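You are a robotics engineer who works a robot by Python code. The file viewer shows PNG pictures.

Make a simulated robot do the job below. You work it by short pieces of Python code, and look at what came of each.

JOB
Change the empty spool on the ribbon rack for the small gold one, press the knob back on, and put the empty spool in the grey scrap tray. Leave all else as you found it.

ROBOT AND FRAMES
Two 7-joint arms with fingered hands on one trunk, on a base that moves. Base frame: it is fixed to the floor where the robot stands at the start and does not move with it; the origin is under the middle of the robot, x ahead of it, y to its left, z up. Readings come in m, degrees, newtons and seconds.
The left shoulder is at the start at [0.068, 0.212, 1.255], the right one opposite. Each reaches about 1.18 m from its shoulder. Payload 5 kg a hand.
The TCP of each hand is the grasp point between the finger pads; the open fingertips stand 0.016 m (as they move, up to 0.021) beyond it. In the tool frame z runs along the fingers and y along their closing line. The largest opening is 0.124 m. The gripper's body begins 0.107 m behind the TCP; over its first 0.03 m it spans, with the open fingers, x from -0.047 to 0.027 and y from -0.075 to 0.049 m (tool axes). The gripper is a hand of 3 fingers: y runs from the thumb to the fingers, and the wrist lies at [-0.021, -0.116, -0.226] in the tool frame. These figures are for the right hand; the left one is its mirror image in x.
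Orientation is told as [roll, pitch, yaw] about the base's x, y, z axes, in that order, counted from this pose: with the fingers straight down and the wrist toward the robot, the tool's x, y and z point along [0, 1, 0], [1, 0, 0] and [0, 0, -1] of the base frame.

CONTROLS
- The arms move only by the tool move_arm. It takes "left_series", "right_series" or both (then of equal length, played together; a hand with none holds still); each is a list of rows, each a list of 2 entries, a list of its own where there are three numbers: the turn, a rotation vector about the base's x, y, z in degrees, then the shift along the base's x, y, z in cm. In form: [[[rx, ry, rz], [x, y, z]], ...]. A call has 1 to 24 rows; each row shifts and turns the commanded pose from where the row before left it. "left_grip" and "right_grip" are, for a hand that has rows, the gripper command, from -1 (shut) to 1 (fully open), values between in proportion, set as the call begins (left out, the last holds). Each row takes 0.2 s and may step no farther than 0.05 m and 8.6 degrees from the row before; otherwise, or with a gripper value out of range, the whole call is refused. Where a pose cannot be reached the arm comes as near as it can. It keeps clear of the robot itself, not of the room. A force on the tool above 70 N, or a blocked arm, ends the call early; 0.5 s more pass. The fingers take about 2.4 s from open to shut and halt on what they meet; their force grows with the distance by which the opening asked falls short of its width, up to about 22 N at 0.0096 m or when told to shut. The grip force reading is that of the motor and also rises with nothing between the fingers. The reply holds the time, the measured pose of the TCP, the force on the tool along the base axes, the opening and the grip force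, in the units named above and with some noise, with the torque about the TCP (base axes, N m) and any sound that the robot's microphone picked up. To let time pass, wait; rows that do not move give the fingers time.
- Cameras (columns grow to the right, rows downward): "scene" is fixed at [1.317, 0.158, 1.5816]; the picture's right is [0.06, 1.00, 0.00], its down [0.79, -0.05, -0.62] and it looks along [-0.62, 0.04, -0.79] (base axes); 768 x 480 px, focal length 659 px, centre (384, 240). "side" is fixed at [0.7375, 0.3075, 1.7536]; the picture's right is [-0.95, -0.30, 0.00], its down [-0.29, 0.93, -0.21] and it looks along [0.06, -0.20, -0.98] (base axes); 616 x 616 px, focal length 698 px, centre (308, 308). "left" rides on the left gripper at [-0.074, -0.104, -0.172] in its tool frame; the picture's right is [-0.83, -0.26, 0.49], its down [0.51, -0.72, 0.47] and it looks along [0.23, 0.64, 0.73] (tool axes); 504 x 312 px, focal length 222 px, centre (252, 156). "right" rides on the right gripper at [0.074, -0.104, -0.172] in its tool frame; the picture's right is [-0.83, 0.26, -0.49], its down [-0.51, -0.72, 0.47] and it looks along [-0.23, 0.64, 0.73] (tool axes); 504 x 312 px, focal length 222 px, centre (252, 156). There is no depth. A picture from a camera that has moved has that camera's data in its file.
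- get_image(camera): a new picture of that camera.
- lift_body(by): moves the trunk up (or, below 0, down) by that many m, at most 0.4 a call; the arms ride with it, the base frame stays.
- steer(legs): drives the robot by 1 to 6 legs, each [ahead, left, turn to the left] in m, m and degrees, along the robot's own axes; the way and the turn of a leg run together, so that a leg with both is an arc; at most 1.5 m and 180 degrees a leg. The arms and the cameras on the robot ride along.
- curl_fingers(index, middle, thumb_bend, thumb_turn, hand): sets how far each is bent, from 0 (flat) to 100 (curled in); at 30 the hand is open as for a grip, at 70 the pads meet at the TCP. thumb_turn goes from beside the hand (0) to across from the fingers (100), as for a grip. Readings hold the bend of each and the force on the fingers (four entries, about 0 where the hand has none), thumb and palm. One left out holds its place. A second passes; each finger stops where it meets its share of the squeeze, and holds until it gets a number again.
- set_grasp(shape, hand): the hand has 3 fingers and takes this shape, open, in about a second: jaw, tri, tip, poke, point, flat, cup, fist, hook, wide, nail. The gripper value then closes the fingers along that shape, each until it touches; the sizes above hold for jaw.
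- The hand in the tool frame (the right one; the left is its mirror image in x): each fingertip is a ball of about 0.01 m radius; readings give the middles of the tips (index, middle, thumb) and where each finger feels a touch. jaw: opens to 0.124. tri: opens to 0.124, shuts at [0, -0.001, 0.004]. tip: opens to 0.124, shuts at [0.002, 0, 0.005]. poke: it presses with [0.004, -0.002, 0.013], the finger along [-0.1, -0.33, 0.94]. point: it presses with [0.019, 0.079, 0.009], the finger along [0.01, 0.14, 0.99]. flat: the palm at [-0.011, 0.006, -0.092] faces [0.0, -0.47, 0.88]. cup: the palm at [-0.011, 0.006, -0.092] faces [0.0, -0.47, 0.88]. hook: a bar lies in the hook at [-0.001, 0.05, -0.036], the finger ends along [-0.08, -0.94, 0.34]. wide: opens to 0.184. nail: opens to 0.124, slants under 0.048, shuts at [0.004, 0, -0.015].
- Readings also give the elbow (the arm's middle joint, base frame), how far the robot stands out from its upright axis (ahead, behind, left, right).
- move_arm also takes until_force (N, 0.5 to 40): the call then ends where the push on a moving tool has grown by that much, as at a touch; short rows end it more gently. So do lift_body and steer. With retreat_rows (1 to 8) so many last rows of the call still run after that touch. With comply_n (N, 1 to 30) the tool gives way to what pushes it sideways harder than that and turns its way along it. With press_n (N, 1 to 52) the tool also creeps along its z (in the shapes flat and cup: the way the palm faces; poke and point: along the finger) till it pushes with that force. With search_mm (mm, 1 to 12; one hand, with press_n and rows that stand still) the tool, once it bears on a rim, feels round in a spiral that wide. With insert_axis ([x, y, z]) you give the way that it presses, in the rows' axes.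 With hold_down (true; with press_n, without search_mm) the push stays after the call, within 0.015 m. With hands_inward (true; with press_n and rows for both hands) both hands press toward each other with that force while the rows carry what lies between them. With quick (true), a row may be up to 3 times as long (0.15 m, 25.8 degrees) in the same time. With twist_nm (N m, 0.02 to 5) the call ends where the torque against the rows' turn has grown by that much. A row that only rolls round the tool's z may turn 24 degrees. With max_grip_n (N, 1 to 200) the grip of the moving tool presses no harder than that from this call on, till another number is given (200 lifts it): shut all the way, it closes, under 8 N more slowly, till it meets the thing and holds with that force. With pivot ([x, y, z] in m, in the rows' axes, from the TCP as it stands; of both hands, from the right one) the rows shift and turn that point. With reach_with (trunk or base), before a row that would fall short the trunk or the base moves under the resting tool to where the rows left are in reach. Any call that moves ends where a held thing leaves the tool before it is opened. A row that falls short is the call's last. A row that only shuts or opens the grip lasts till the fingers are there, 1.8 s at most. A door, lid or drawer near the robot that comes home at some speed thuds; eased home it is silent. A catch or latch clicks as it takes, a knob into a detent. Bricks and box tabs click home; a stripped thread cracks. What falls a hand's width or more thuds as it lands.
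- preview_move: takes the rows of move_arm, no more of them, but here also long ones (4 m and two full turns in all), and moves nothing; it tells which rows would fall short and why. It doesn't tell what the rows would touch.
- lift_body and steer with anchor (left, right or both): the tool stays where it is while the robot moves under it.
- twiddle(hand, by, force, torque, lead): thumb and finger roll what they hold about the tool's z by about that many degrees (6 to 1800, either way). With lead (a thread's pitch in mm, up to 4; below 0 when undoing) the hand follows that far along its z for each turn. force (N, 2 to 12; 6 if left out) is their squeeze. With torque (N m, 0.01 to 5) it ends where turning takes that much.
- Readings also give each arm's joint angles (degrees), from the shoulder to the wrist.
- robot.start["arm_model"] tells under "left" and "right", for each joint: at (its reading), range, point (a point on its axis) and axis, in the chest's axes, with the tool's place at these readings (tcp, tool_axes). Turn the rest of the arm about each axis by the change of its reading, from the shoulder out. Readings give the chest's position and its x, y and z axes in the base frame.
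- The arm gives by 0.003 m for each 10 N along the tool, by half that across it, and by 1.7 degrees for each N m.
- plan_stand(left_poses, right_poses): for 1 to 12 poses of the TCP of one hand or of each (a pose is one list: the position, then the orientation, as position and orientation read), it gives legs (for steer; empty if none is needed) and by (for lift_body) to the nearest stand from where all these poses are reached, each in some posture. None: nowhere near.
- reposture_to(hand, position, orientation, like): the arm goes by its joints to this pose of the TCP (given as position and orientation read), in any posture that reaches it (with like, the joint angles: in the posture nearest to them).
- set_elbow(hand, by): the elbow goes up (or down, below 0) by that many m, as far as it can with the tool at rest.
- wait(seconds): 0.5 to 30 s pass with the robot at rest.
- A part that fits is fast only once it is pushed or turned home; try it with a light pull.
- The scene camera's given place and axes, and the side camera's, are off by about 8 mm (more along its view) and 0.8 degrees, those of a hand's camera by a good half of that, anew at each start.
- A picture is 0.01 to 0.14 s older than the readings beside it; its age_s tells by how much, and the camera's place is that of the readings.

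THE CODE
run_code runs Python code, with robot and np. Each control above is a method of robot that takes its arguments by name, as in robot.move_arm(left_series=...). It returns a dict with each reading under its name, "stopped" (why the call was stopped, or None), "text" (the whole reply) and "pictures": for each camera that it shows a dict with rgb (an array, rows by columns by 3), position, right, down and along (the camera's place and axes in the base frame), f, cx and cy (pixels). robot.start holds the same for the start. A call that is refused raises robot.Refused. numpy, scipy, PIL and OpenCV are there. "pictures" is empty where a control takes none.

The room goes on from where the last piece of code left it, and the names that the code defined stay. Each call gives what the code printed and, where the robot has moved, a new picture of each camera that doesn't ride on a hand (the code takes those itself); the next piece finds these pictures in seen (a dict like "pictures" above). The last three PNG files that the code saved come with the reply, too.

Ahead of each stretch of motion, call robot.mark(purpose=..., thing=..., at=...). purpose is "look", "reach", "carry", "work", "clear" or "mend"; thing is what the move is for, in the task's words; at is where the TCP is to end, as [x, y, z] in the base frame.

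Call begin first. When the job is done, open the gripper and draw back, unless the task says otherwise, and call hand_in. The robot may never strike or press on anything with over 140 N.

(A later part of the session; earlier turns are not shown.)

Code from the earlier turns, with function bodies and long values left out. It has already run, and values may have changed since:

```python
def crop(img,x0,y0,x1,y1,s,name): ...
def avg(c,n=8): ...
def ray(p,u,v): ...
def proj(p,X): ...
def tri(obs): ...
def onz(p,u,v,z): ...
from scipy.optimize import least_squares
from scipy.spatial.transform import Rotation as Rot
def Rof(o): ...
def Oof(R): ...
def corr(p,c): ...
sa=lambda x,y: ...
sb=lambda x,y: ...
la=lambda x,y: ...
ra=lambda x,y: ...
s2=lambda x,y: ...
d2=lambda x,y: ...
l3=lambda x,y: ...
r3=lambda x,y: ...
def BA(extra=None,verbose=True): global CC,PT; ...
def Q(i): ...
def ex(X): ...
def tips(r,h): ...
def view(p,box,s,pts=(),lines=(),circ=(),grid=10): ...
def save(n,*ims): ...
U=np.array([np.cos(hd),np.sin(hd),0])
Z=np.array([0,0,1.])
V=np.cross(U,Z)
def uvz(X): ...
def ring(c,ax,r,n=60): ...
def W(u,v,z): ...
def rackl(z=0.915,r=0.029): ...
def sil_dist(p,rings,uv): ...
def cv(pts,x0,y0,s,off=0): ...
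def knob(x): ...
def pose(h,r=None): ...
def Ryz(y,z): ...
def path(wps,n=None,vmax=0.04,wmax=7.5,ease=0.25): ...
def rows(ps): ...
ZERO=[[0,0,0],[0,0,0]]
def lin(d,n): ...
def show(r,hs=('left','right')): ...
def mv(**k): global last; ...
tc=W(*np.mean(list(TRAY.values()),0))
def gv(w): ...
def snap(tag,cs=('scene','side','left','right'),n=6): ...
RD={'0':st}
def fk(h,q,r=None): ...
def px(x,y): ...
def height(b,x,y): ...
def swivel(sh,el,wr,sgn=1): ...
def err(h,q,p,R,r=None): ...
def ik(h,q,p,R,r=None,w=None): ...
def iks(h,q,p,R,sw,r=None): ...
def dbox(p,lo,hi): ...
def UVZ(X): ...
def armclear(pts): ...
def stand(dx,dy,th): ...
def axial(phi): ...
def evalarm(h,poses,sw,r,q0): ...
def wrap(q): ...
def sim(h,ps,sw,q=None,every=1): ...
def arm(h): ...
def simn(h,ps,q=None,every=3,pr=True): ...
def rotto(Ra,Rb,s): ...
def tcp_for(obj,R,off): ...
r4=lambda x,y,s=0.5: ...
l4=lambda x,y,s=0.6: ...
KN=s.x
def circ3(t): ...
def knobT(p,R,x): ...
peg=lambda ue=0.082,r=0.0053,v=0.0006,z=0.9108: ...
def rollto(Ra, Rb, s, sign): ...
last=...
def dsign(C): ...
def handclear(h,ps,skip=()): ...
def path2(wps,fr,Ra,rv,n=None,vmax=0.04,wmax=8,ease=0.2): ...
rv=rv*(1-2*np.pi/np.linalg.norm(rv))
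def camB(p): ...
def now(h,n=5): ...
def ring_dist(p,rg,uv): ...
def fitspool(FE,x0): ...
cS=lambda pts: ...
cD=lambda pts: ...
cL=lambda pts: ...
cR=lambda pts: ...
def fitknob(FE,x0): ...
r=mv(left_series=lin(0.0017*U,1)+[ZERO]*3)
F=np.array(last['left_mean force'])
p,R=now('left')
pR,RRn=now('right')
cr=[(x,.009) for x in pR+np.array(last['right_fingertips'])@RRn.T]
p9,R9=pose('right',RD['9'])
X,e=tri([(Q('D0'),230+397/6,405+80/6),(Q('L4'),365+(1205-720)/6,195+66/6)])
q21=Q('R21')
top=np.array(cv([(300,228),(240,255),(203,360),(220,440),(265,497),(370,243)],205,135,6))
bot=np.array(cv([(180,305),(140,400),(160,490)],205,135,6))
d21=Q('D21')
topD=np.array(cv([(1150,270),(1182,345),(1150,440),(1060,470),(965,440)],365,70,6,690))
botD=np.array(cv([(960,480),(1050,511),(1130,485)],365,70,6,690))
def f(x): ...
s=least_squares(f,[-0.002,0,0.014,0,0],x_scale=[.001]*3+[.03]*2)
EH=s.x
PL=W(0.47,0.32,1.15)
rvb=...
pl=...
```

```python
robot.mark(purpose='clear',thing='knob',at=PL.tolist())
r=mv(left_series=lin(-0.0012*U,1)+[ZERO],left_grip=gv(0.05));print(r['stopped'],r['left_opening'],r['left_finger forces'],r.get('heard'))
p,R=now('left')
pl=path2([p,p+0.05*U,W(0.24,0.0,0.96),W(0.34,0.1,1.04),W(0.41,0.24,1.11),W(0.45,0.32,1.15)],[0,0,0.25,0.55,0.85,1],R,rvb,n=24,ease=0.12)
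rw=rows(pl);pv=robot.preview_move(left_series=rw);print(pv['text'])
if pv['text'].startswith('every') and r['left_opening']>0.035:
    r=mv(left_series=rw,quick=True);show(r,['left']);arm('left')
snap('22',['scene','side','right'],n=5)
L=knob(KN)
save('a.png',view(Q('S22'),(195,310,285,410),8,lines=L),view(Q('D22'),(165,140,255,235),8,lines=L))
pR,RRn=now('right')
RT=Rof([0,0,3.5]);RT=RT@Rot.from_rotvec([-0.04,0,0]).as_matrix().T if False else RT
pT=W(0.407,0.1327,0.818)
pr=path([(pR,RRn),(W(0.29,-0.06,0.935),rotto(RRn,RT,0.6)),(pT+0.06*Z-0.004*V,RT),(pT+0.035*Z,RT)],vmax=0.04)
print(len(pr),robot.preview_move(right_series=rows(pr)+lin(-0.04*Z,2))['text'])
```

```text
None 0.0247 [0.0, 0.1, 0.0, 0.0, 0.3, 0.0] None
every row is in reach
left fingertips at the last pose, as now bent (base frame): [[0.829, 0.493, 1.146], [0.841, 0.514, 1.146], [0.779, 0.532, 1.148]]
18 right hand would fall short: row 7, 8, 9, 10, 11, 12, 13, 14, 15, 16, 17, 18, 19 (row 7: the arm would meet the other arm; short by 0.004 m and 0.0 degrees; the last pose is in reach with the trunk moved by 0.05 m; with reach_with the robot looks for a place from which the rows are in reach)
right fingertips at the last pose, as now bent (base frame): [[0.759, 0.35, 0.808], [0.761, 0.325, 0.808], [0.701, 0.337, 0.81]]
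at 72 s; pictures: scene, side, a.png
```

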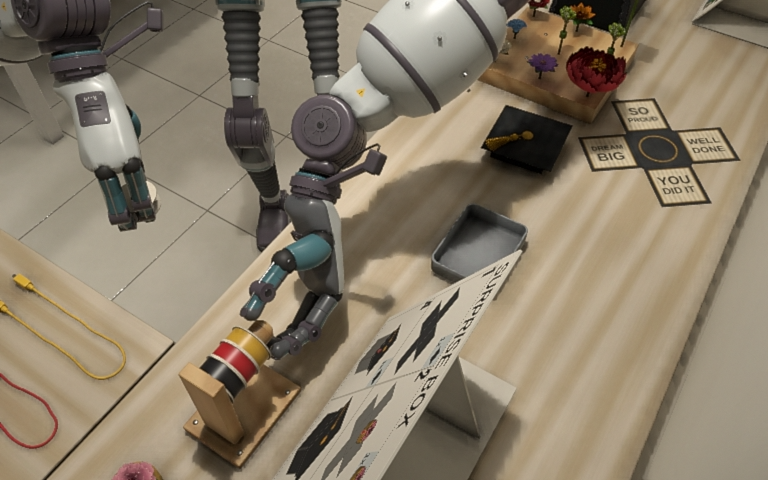

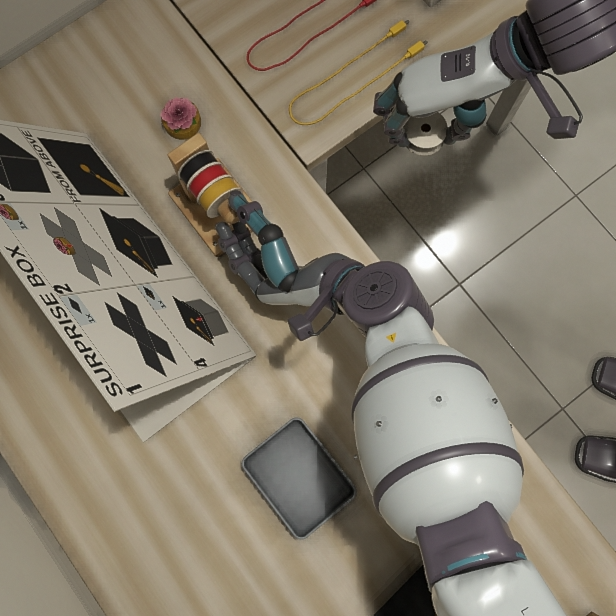

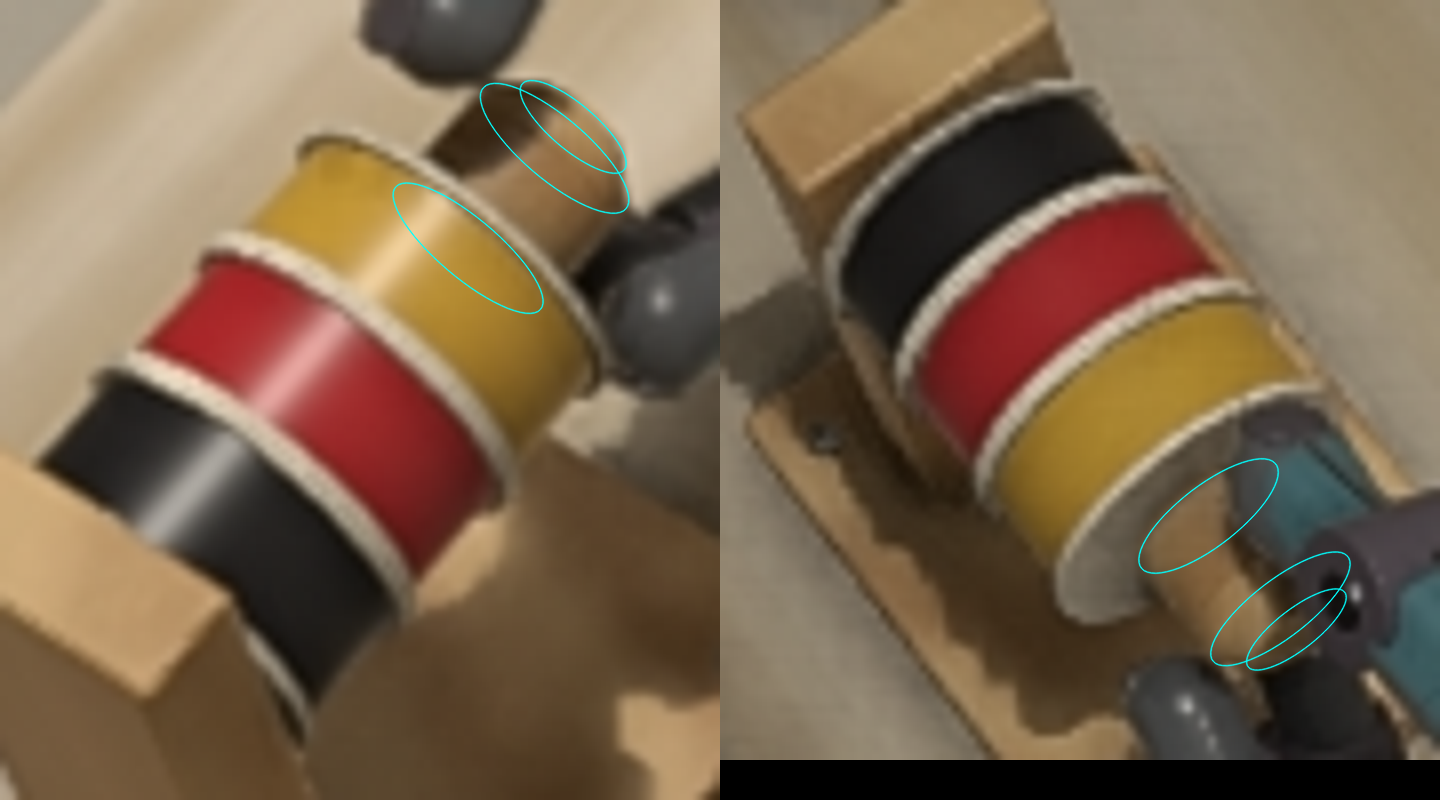

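```python
p,R=now('left')
pl=path2([p,p+0.05*U,W(0.24,0.0,0.96),W(0.34,0.1,1.04),W(0.41,0.24,1.11),W(0.45,0.32,1.15)],[0,0,0.25,0.55,0.85,1],R,rvb,n=24,ease=0.12)
rw=rows(pl)
robot.mark(purpose='clear',thing='knob',at=pl[-1][0].tolist())
r=mv(left_series=rw,quick=True,left_grip=gv(0.07));show(r,['left']);arm('left')
pR,RRn=now('right')
pr=path([(pR,RRn),(W(0.29,-0.06,0.935),rotto(RRn,RT,0.6)),(pT+0.065*Z-0.004*V,RT),(pT+0.04*Z,RT)],vmax=0.04)
handclear('right',pr)
pv=robot.preview_move(right_series=rows(pr)+lin(-0.045*Z,2));print(len(pr),pv['text'])
if not r['stopped'] and pv['text'].startswith('every'):
    robot.mark(purpose='carry',thing='empty spool',at=pT.tolist())
    r=mv(right_series=rows(pr));show(r,['right']);arm('right')
snap('23',n=5)
p,R=now('right');print(uvz(p),Oof(R))
TR_=[W(0.336,0.0897,0.829),W(0.4594,0.0864,0.829),W(0.4632,0.1815,0.829),W(0.340,0.1836,0.829),W(0.336,0.0897,0.829)]
save('a.png',view(Q('R23'),(130,60,380,312),4,lines=[TR_]),view(Q('S23'),(410,170,550,310),6,lines=[TR_]))
```

```text
t 77.1 stopped None
left uvz [0.4504 0.3193 1.1501] {'position': [0.8085, 0.5147, 1.1501], 'orientation': [-0.1, 0.2, -30.0], 'wrist_force': [0.0, -0.6, -0.1], 'moment': [0.05, -0.04, 0.02], 'opening': 0.0671, 'grasp_force': 0.0, 'shape': 'jaw', 'bend': [48.0, 48.0, 49.0, 100.0], 'finger forces': [0.0, 0.0, 0.0, 0.0, 0.0, 0.1], 'fingertips': [[-0.0079, 0.0447, 0.005], [0.0148, 0.0438, 0.0055], [-0.0004, -0.0452, 0.0038]], 'joint angles': [114.4, 66.0, -72.3, 77.4, 97.9, -70.9, -19.7], 'elbow': [0.2964, 0.6335, 1.259]}
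{"left joints allow a turn about the tool's z of": [80.0, -190.0], 'trunk travel left (down, up)': [-0.449, 0.114], 'robot x, y, heading': [-0.0003, 0.001, -0.1], 'chest position': [0.0519, -0.0007, 1.2618], 'stops so far': 2}
left swivel 76.5 elbow [0.9354 0.1148 1.2579] (np.float64(0.07559354553594577), 'black')
{'sign': (0.087, 13), 'table': (0.042, 17), 'tray': (0.017, 17), 'knob': (0.093, 9), 'rack': (0.143, 6), 'cap': (0.118, 17)}
18 every row is in reach
right fingertips at the last pose, as now bent (base frame): [[0.759, 0.349, 0.808], [0.761, 0.325, 0.808], [0.701, 0.337, 0.809]]
t 81.0 stopped None
right uvz [0.4077 0.1338 0.8583] {'position': [0.7341, 0.3395, 0.8583], 'orientation': [-0.2, -0.2, 3.6], 'wrist_force': [0.3, -0.5, 0.1], 'moment': [0.01, 0.0, -0.01], 'opening': 0.0374, 'grasp_force': 10.4, 'shape': 'jaw', 'bend': [60.0, 59.0, 57.0, 100.0], 'finger forces': [9.5, 9.3, 0.0, 0.0, 11.6, 0.0], 'fingertips': [[0.0089, 0.026, 0.0051], [-0.0152, 0.0271, 0.0048], [0.0002, -0.0336, 0.0047]], 'touch': [[0.0074, 0.024, 0.0029], [-0.0115, 0.025, 0.0145], [-0.0022, -0.0283, -0.0003]], 'joint angles': [95.2, -7.0, -85.8, 73.9, 32.0, -82.5, 78.7], 'elbow': [0.5082, -0.118, 1.0912]}
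{"right joints allow a turn about the tool's z of": [50.0, -130.0], 'trunk travel left (down, up)': [-0.449, 0.114], 'robot x, y, heading': [-0.0003, 0.001, -0.1], 'chest position': [0.0497, 0.0009, 1.2622], 'stops so far': 2}
right swivel 72.5 elbow [ 0.3216 -0.3679  1.0903] (np.float64(0.19618243340601427), 'cap')
[0.4058 0.132  0.8582] [-0.2585 -0.3712  3.5623]
at 81 s; pictures: scene, side, a.png
```

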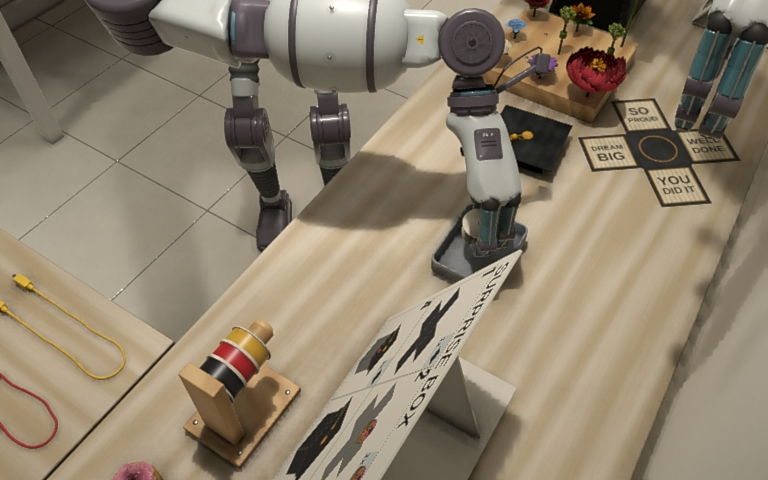

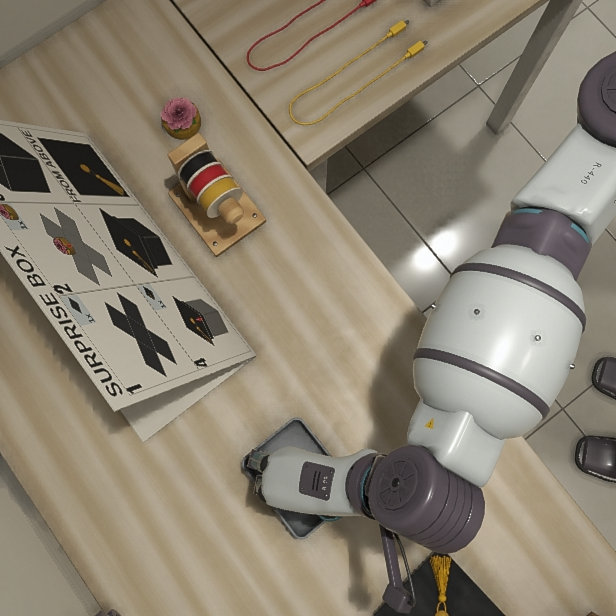

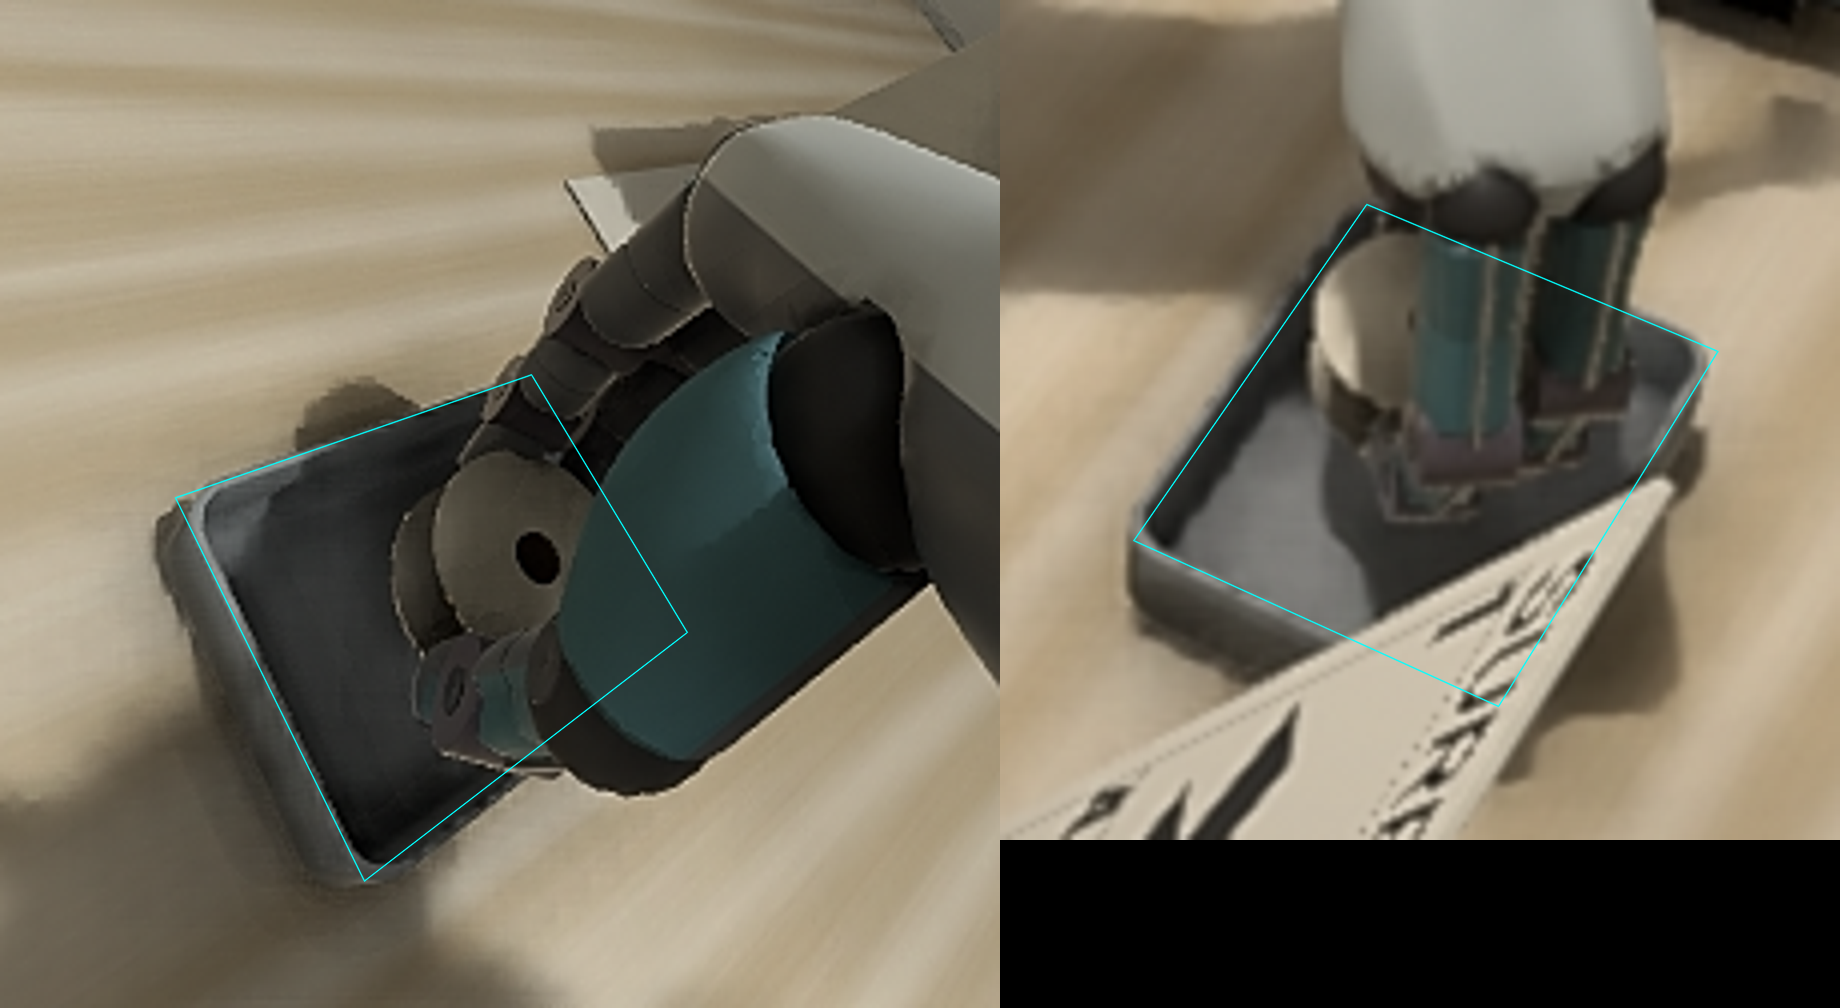

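```python
r=mv(right_series=lin(-0.03*Z-0.001*V,6)+lin(-0.016*Z,5),until_force=2.5);show(r,['right'])
snap('24',['scene','right','left'],n=4)
save('a.png',view(Q('R24'),(130,60,380,312),4,lines=[TR_]),view(Q('S24'),(410,170,550,310),6,lines=[TR_]))
```

```text
t 83.5 stopped stopped in row 10 (right hand): the force on the tool changed by as much as was asked; the commanded pose now lies on the row's line, as far along as the tool got
right uvz [0.4087 0.1327 0.8197] {'position': [0.7326, 0.3392, 0.8197], 'orientation': [-0.2, -0.1, 3.6], 'wrist_force': [0.0, 0.5, 0.9], 'moment': [-0.03, -0.02, 0.0], 'opening': 0.0372, 'grasp_force': 9.3, 'shape': 'jaw', 'bend': [60.0, 59.0, 57.0, 100.0], 'finger forces': [12.2, 10.7, 0.1, 0.0, 11.5, 0.0], 'fingertips': [[0.0074, 0.0259, 0.0051], [-0.0152, 0.0271, 0.0048], [0.0, -0.0335, 0.0033]], 'touch': [[0.0076, 0.0241, 0.0042], [-0.0107, 0.0248, 0.0136], [-0.0013, -0.0272, -0.0013]], 'joint angles': [93.0, -7.2, -87.5, 72.0, 30.3, -79.8, 79.5], 'elbow': [0.5043, -0.1159, 1.0763]}
{"right joints allow a turn about the tool's z of": [50.0, -120.0], 'trunk travel left (down, up)': [-0.449, 0.114], 'robot x, y, heading': [-0.0003, 0.001, -0.1], 'chest position': [0.0494, 0.0007, 1.2627], 'stops so far': 2, 'stopped in row 10 (right hand)': "the force on the tool changed by as much as was asked; the commanded pose now lies on the row's line, as far along as the tool got"}
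at 84 s; pictures: scene, side, a.png
```

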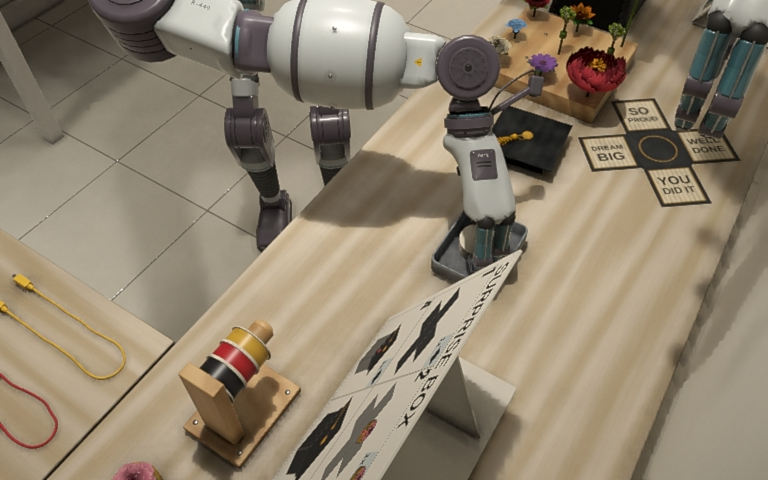

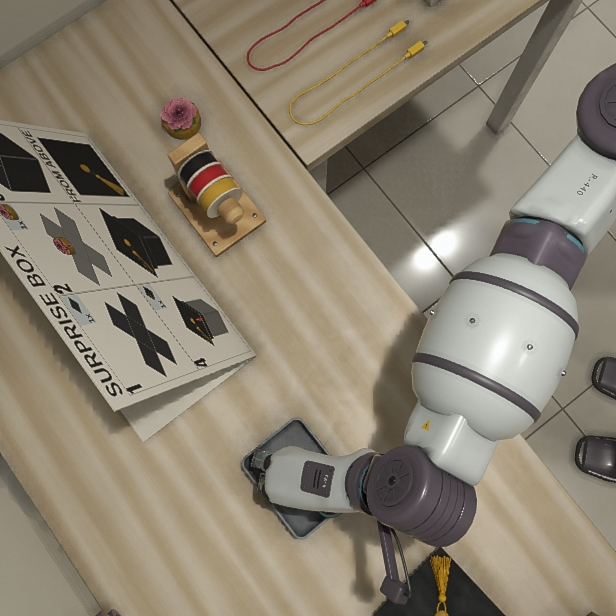

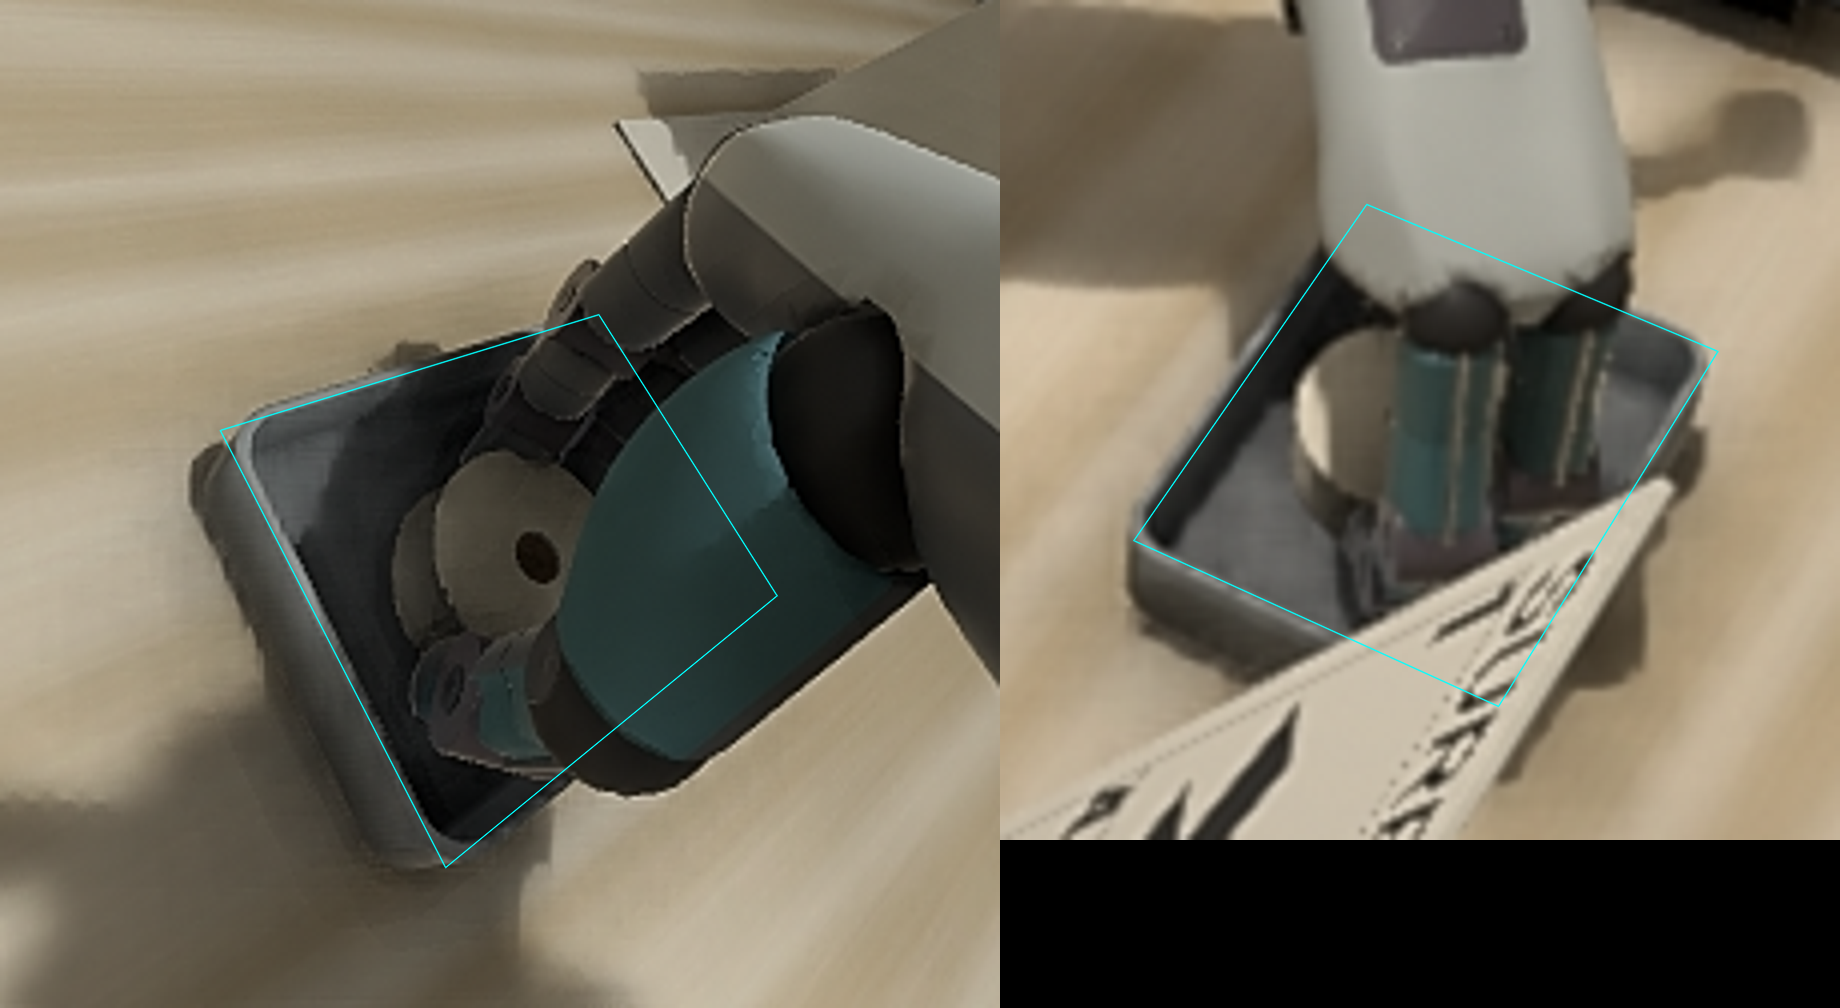

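```python
p=pose('right')[0]
robot.mark(purpose='clear',thing='empty spool',at=(p+0.045*Z).tolist())
r=mv(right_series=lin(0.0015*Z,1)+[ZERO]*3,right_grip=gv(0.058));print(r['stopped'],r['right_opening'],r['right_finger forces'],r['right_wrist_force'],r['right_fingertips'],r.get('right_touch'))
snap('25',['right'],n=3)
if max(r['right_finger forces'])<1.5 and not r['stopped']:
    r=mv(right_series=[[[0,0,0],[0,0,z]] for z in (0.3,0.6,1.0,1.2,1.2)],right_grip=gv(0.066));show(r,['right'])
snap('26',['scene','right'],n=3)
save('a.png',view(Q('R25'),(170,110,350,290),4),view(Q('R26'),(150,110,350,290),4))
```

```text
None 0.0573 [0.1, 0.0, 0.0, 0.0, 0.1, 0.1] [0.6, -0.2, 0.5] [[0.0089, 0.0396, 0.0052], [-0.0151, 0.0373, 0.0045], [-0.0003, -0.0423, 0.0032]] None
t 86.2 stopped None
right uvz [0.4088 0.1315 0.866 ] {'position': [0.7318, 0.3383, 0.866], 'orientation': [-0.1, -0.1, 3.6], 'wrist_force': [-0.2, 0.5, 0.0], 'moment': [0.02, 0.01, 0.0], 'opening': 0.0649, 'grasp_force': 0.1, 'shape': 'jaw', 'bend': [49.0, 49.0, 50.0, 100.0], 'finger forces': [0.0, 0.0, 0.1, 0.0, 0.0, 0.0], 'fingertips': [[0.0087, 0.0432, 0.0051], [-0.0146, 0.0416, 0.0045], [-0.0002, -0.0445, 0.0042]], 'joint angles': [95.0, -6.8, -84.9, 74.6, 31.7, -83.3, 78.3], 'elbow': [0.5082, -0.1182, 1.0902]}
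{"right joints allow a turn about the tool's z of": [50.0, -130.0], 'trunk travel left (down, up)': [-0.449, 0.114], 'robot x, y, heading': [-0.0003, 0.001, -0.1], 'chest position': [0.0488, -0.0009, 1.2641], 'stops so far': 2}
at 86 s; pictures: scene, side, a.png
```

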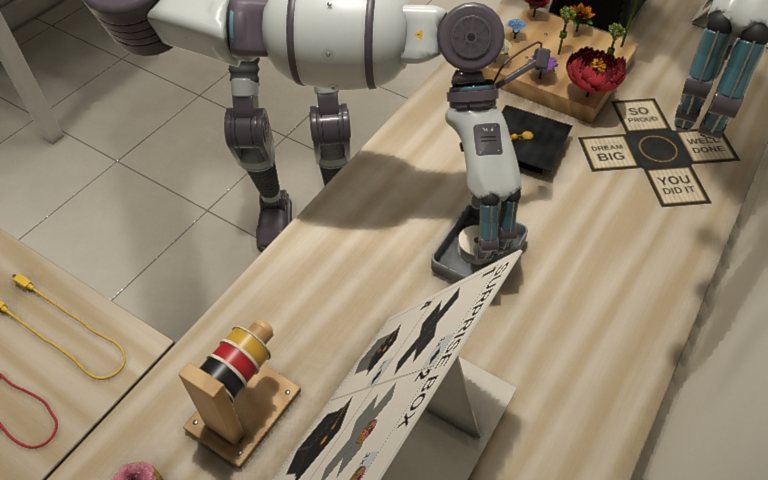

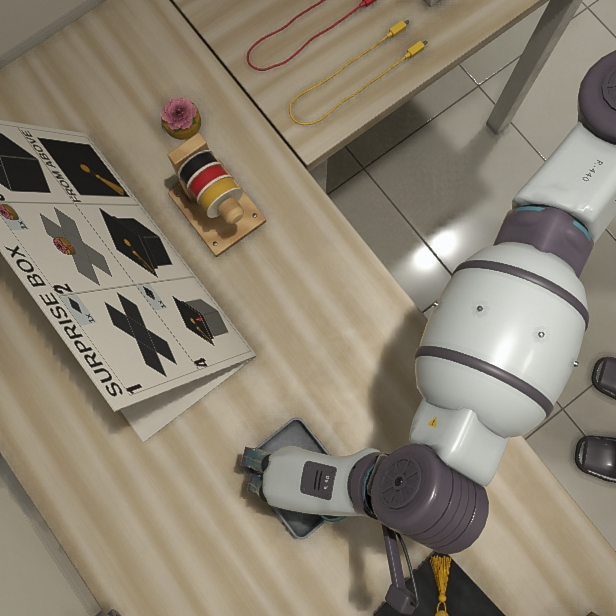

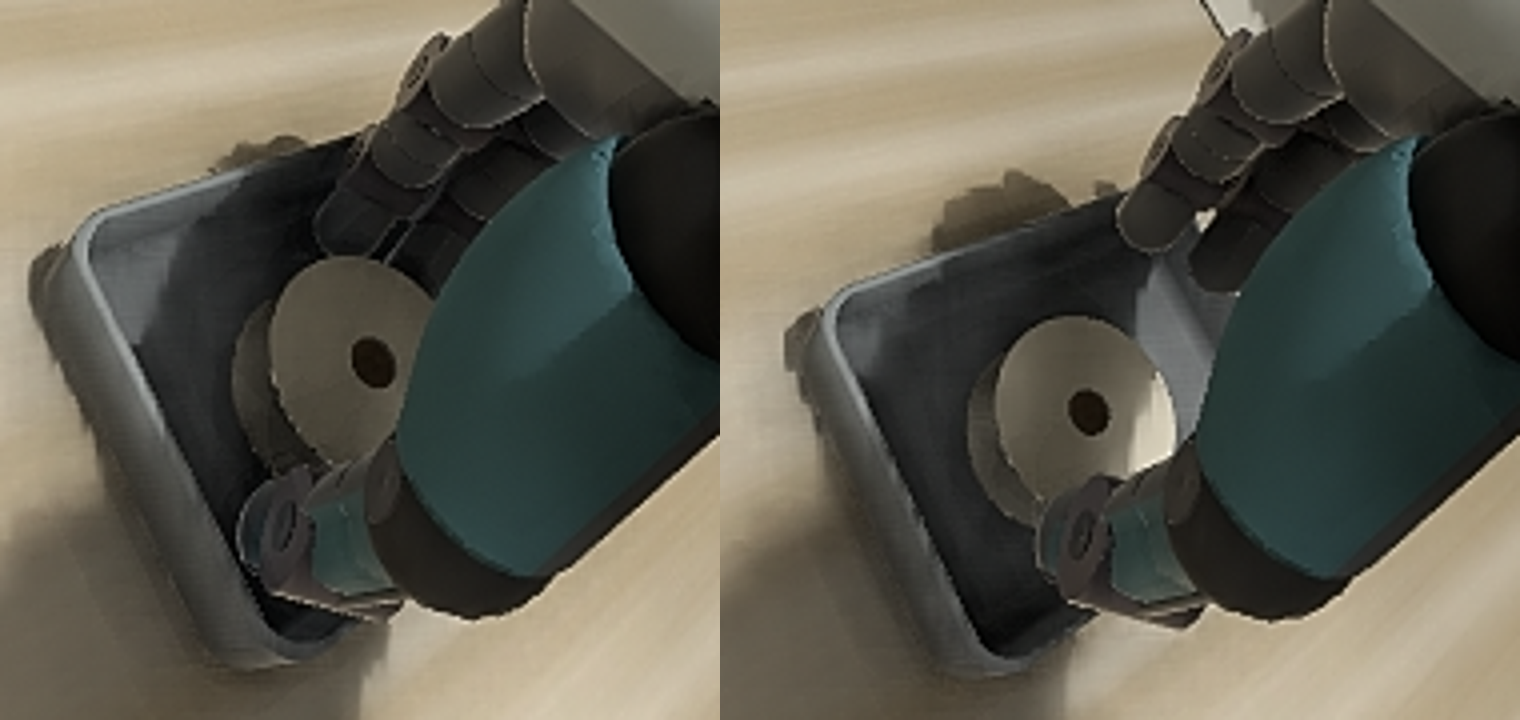

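```python
p,R=pose('right')
END=W(0.32,-0.15,1.0)
pr=path([(p,R),(W(0.39,0.08,0.93),R),(END,R)],vmax=0.045)
simn('right',pr,None,20);handclear('right',pr[1:])
robot.mark(purpose='clear',thing='empty spool',at=END.tolist())
rw=rows(pr)
r=mv(right_series=rw,left_series=[ZERO]*len(rw),right_grip=1,left_grip=1);show(r)
snap('27',n=6)
L=knob(KN)
save('a.png',view(Q('S27'),(195,310,285,410),7,lines=L),view(Q('D27'),(165,140,255,235),7,lines=L),view(Q('D27'),(230,405,370,550),4))
save('b.png',np.vstack([np.hstack([Q('S0')['rgb'],Q('S27')['rgb']]),np.clip(np.abs(Q('S0')['rgb'].astype(int)-Q('S27')['rgb'])*4,0,255).astype(np.uint8).repeat(2,1)[:, :1536]]))
save('c.png',np.vstack([view(Q('S0'),(460,0,768,220),3),view(Q('S27'),(460,0,768,220),3)]))
```

```text
0 [ 95.  -7. -85.  74.  32. -83.  78.] m16 j2 sw72 el [ 0.321 -0.37   1.092] wr [0.49 0.04 1.09] cam [0.54 0.12 1.04] tcp [0.409 0.131 0.866] 0.206 cap
11 [ 98.  27. -75. 121.  42. -99.  79.] m16 j6 sw74 el [ 0.17  -0.609  1.131] wr [ 0.4  -0.24  1.23] cam [ 0.45 -0.16  1.17] tcp [ 0.32 -0.15  1.  ] 0.230 bins
  worst (np.float64(0.205635320805232), 'cap') joint margin 16 rows 11
{'sign': (0.094, 1), 'table': (0.056, 0), 'tray': (0.031, 0), 'knob': (0.14, 4), 'rack': (0.238, 8), 'cap': (0.122, 0)}
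t 88.7 stopped None
left uvz [0.4507 0.3195 1.1502] {'position': [0.8084, 0.515, 1.1502], 'orientation': [0.2, 0.1, -30.1], 'wrist_force': [-0.4, -0.7, 0.1], 'moment': [0.01, 0.02, 0.02], 'opening': 0.1174, 'grasp_force': 0.1, 'shape': 'jaw', 'bend': [30.0, 30.0, 34.0, 97.0], 'finger forces': [0.0, 0.0, 0.0, 0.1, 0.0, 0.0], 'fingertips': [[-0.0078, 0.0701, 0.0034], [0.0146, 0.0717, 0.0042], [-0.0001, -0.0724, 0.0021]], 'joint angles': [114.3, 66.0, -72.4, 77.5, 97.9, -70.7, -19.8], 'elbow': [0.2969, 0.6348, 1.2618]}
right uvz [ 0.3194 -0.1484  0.9987] {'position': [0.6397, 0.0593, 0.9987], 'orientation': [0.1, -0.1, 3.6], 'wrist_force': [-0.7, -0.8, -0.9], 'moment': [0.03, 0.01, -0.02], 'opening': 0.1179, 'grasp_force': 0.0, 'shape': 'jaw', 'bend': [31.0, 30.0, 33.0, 97.0], 'finger forces': [0.0, 0.1, 0.1, 0.0, 0.0, 0.0], 'fingertips': [[0.0096, 0.0698, 0.0057], [-0.0161, 0.0723, 0.0046], [0.0002, -0.0735, 0.0023]], 'joint angles': [102.4, 28.4, -79.9, 120.9, 44.4, -95.5, 82.3], 'elbow': [0.4941, -0.4101, 1.1601]}
{"left joints allow a turn about the tool's z of": [80.0, -190.0], "right joints allow a turn about the tool's z of": [90.0, -250.0], 'trunk travel left (down, up)': [-0.449, 0.114], 'robot x, y, heading': [-0.0003, 0.001, -0.1], 'chest position': [0.0509, 0.001, 1.2636], 'stops so far': 2}
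at 91 s; pictures: scene, side, a.png, b.png, c.png
```

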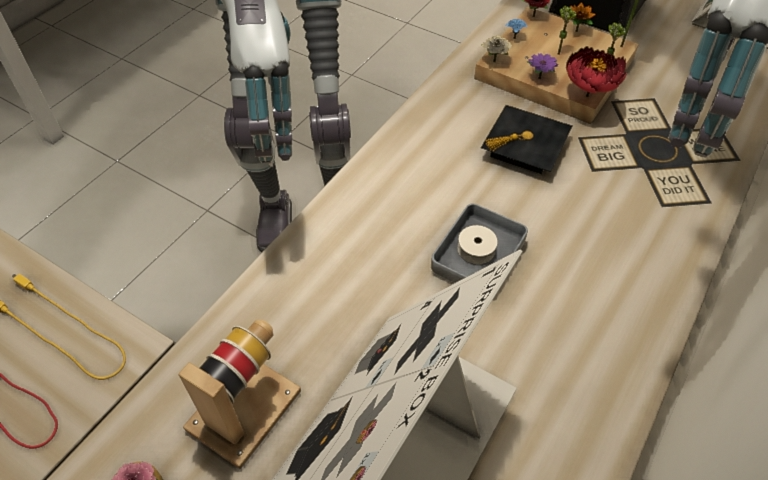

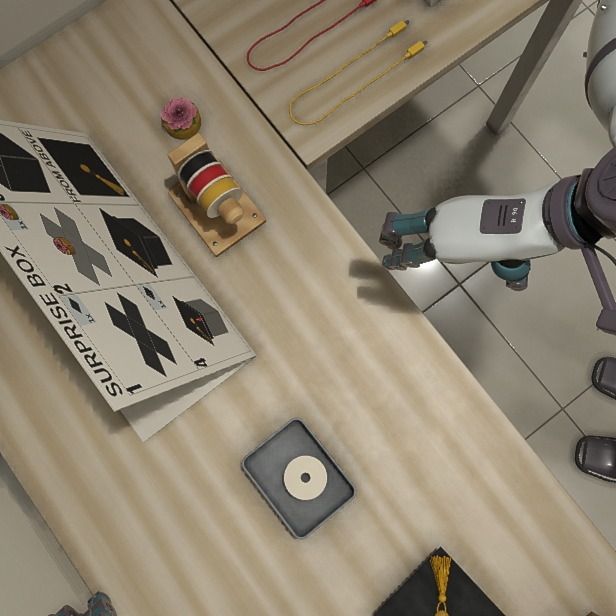

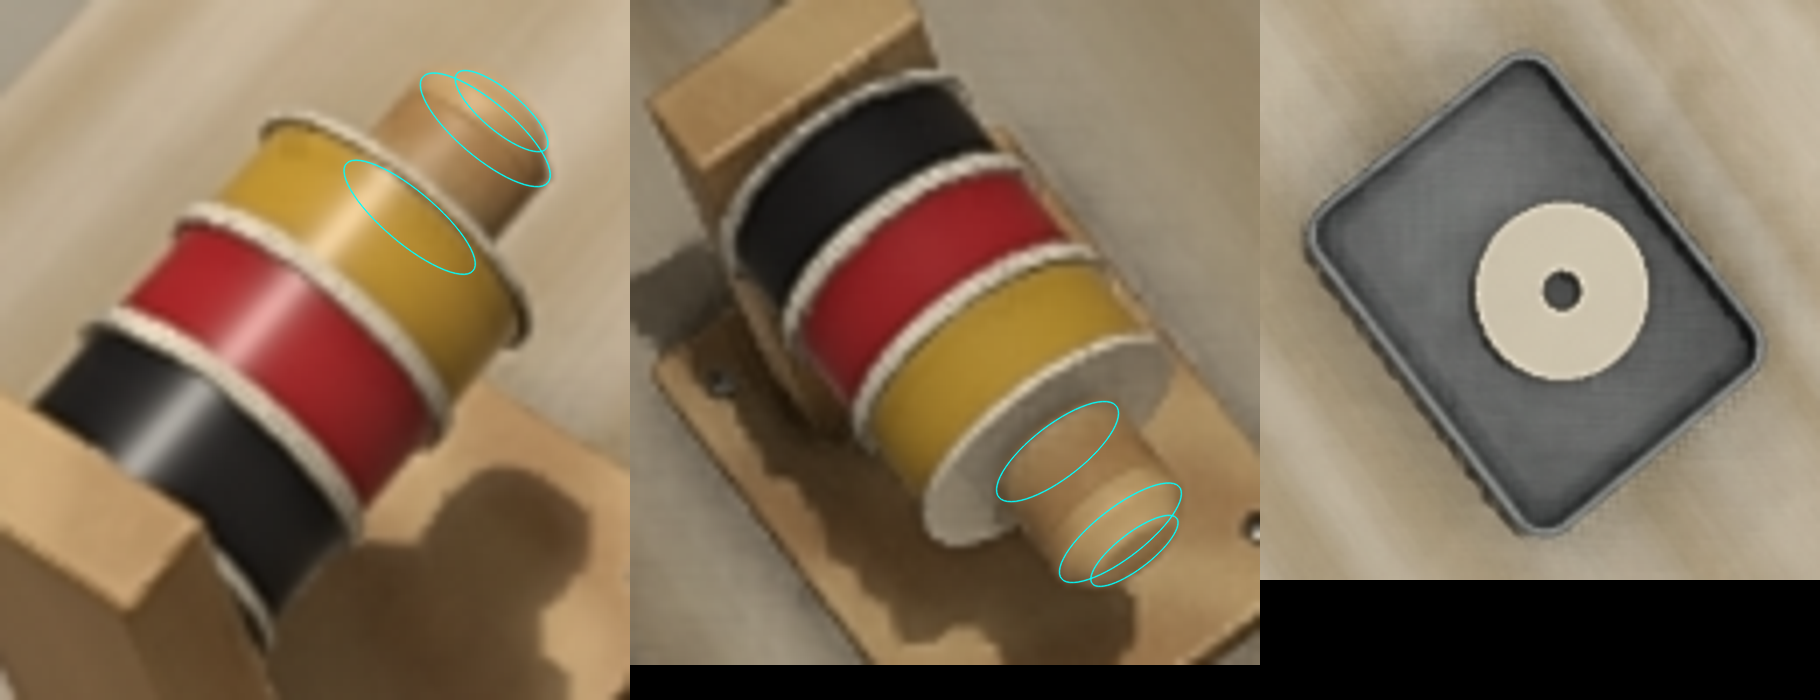

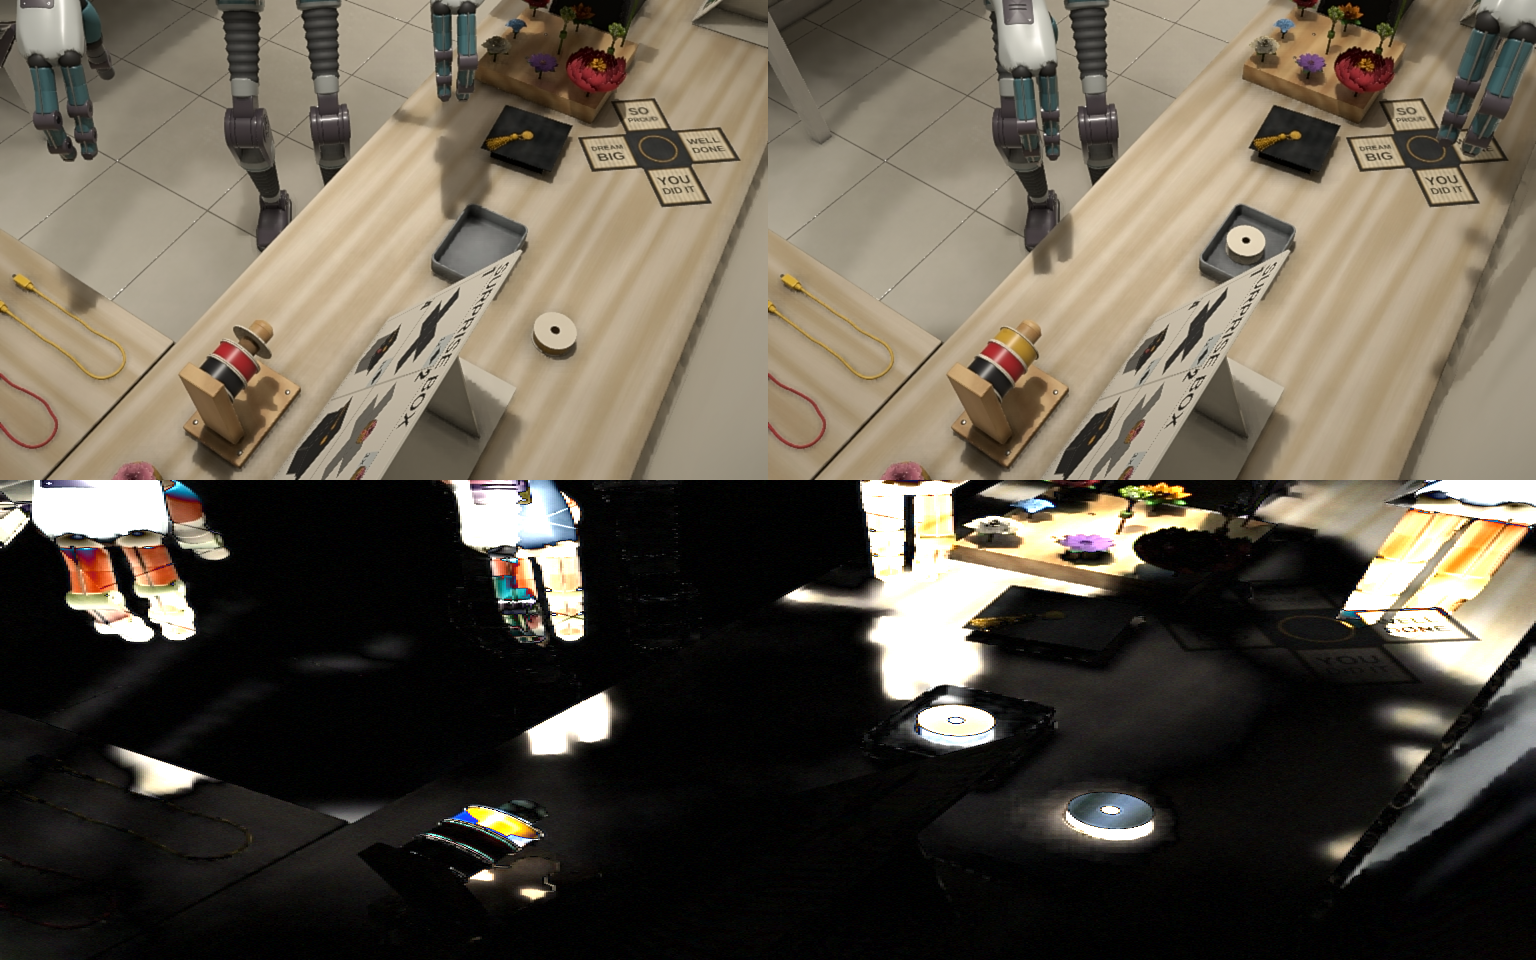

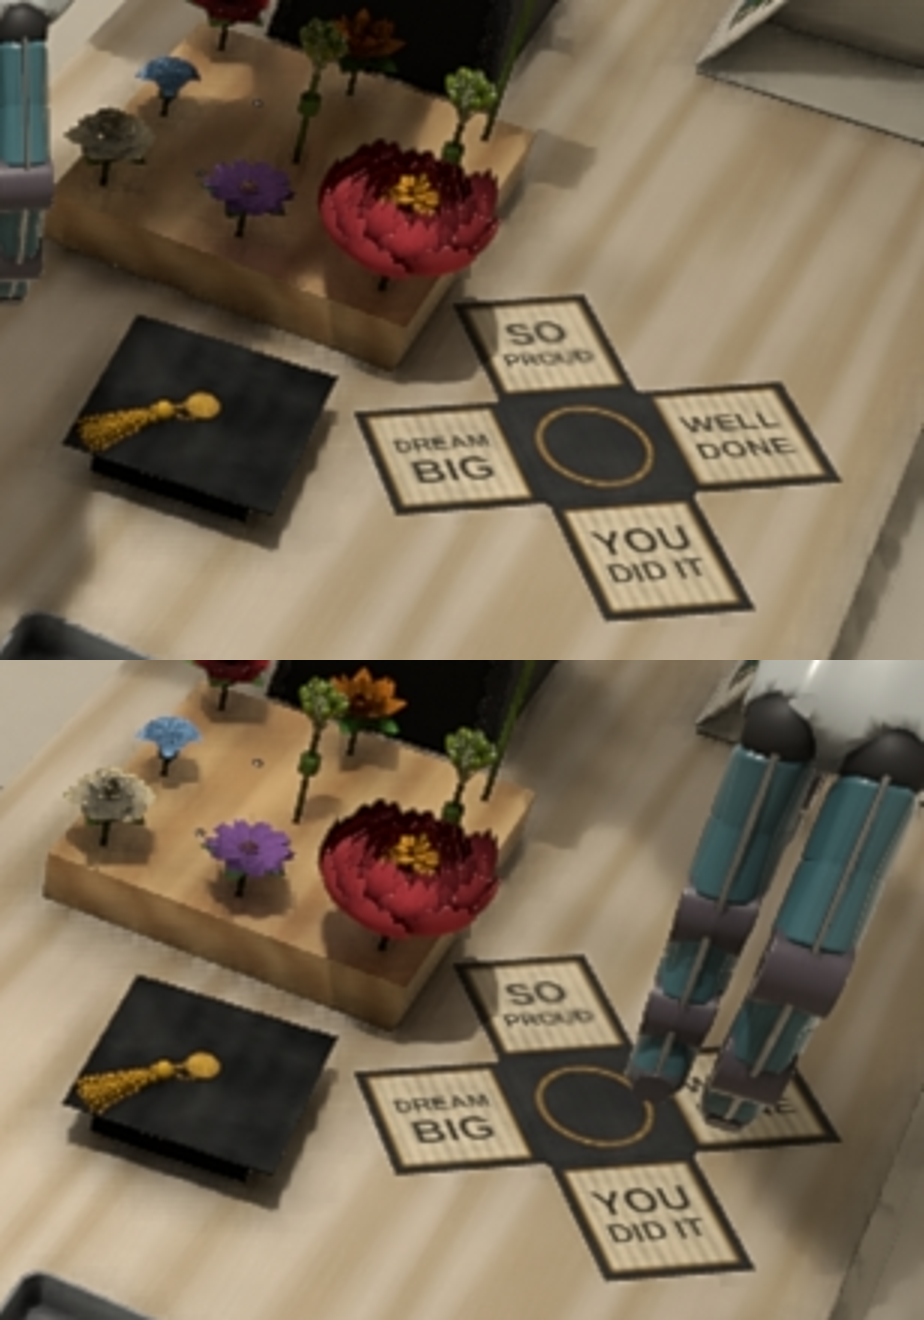

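Request:
hand_in()

```text
Handed in.
```

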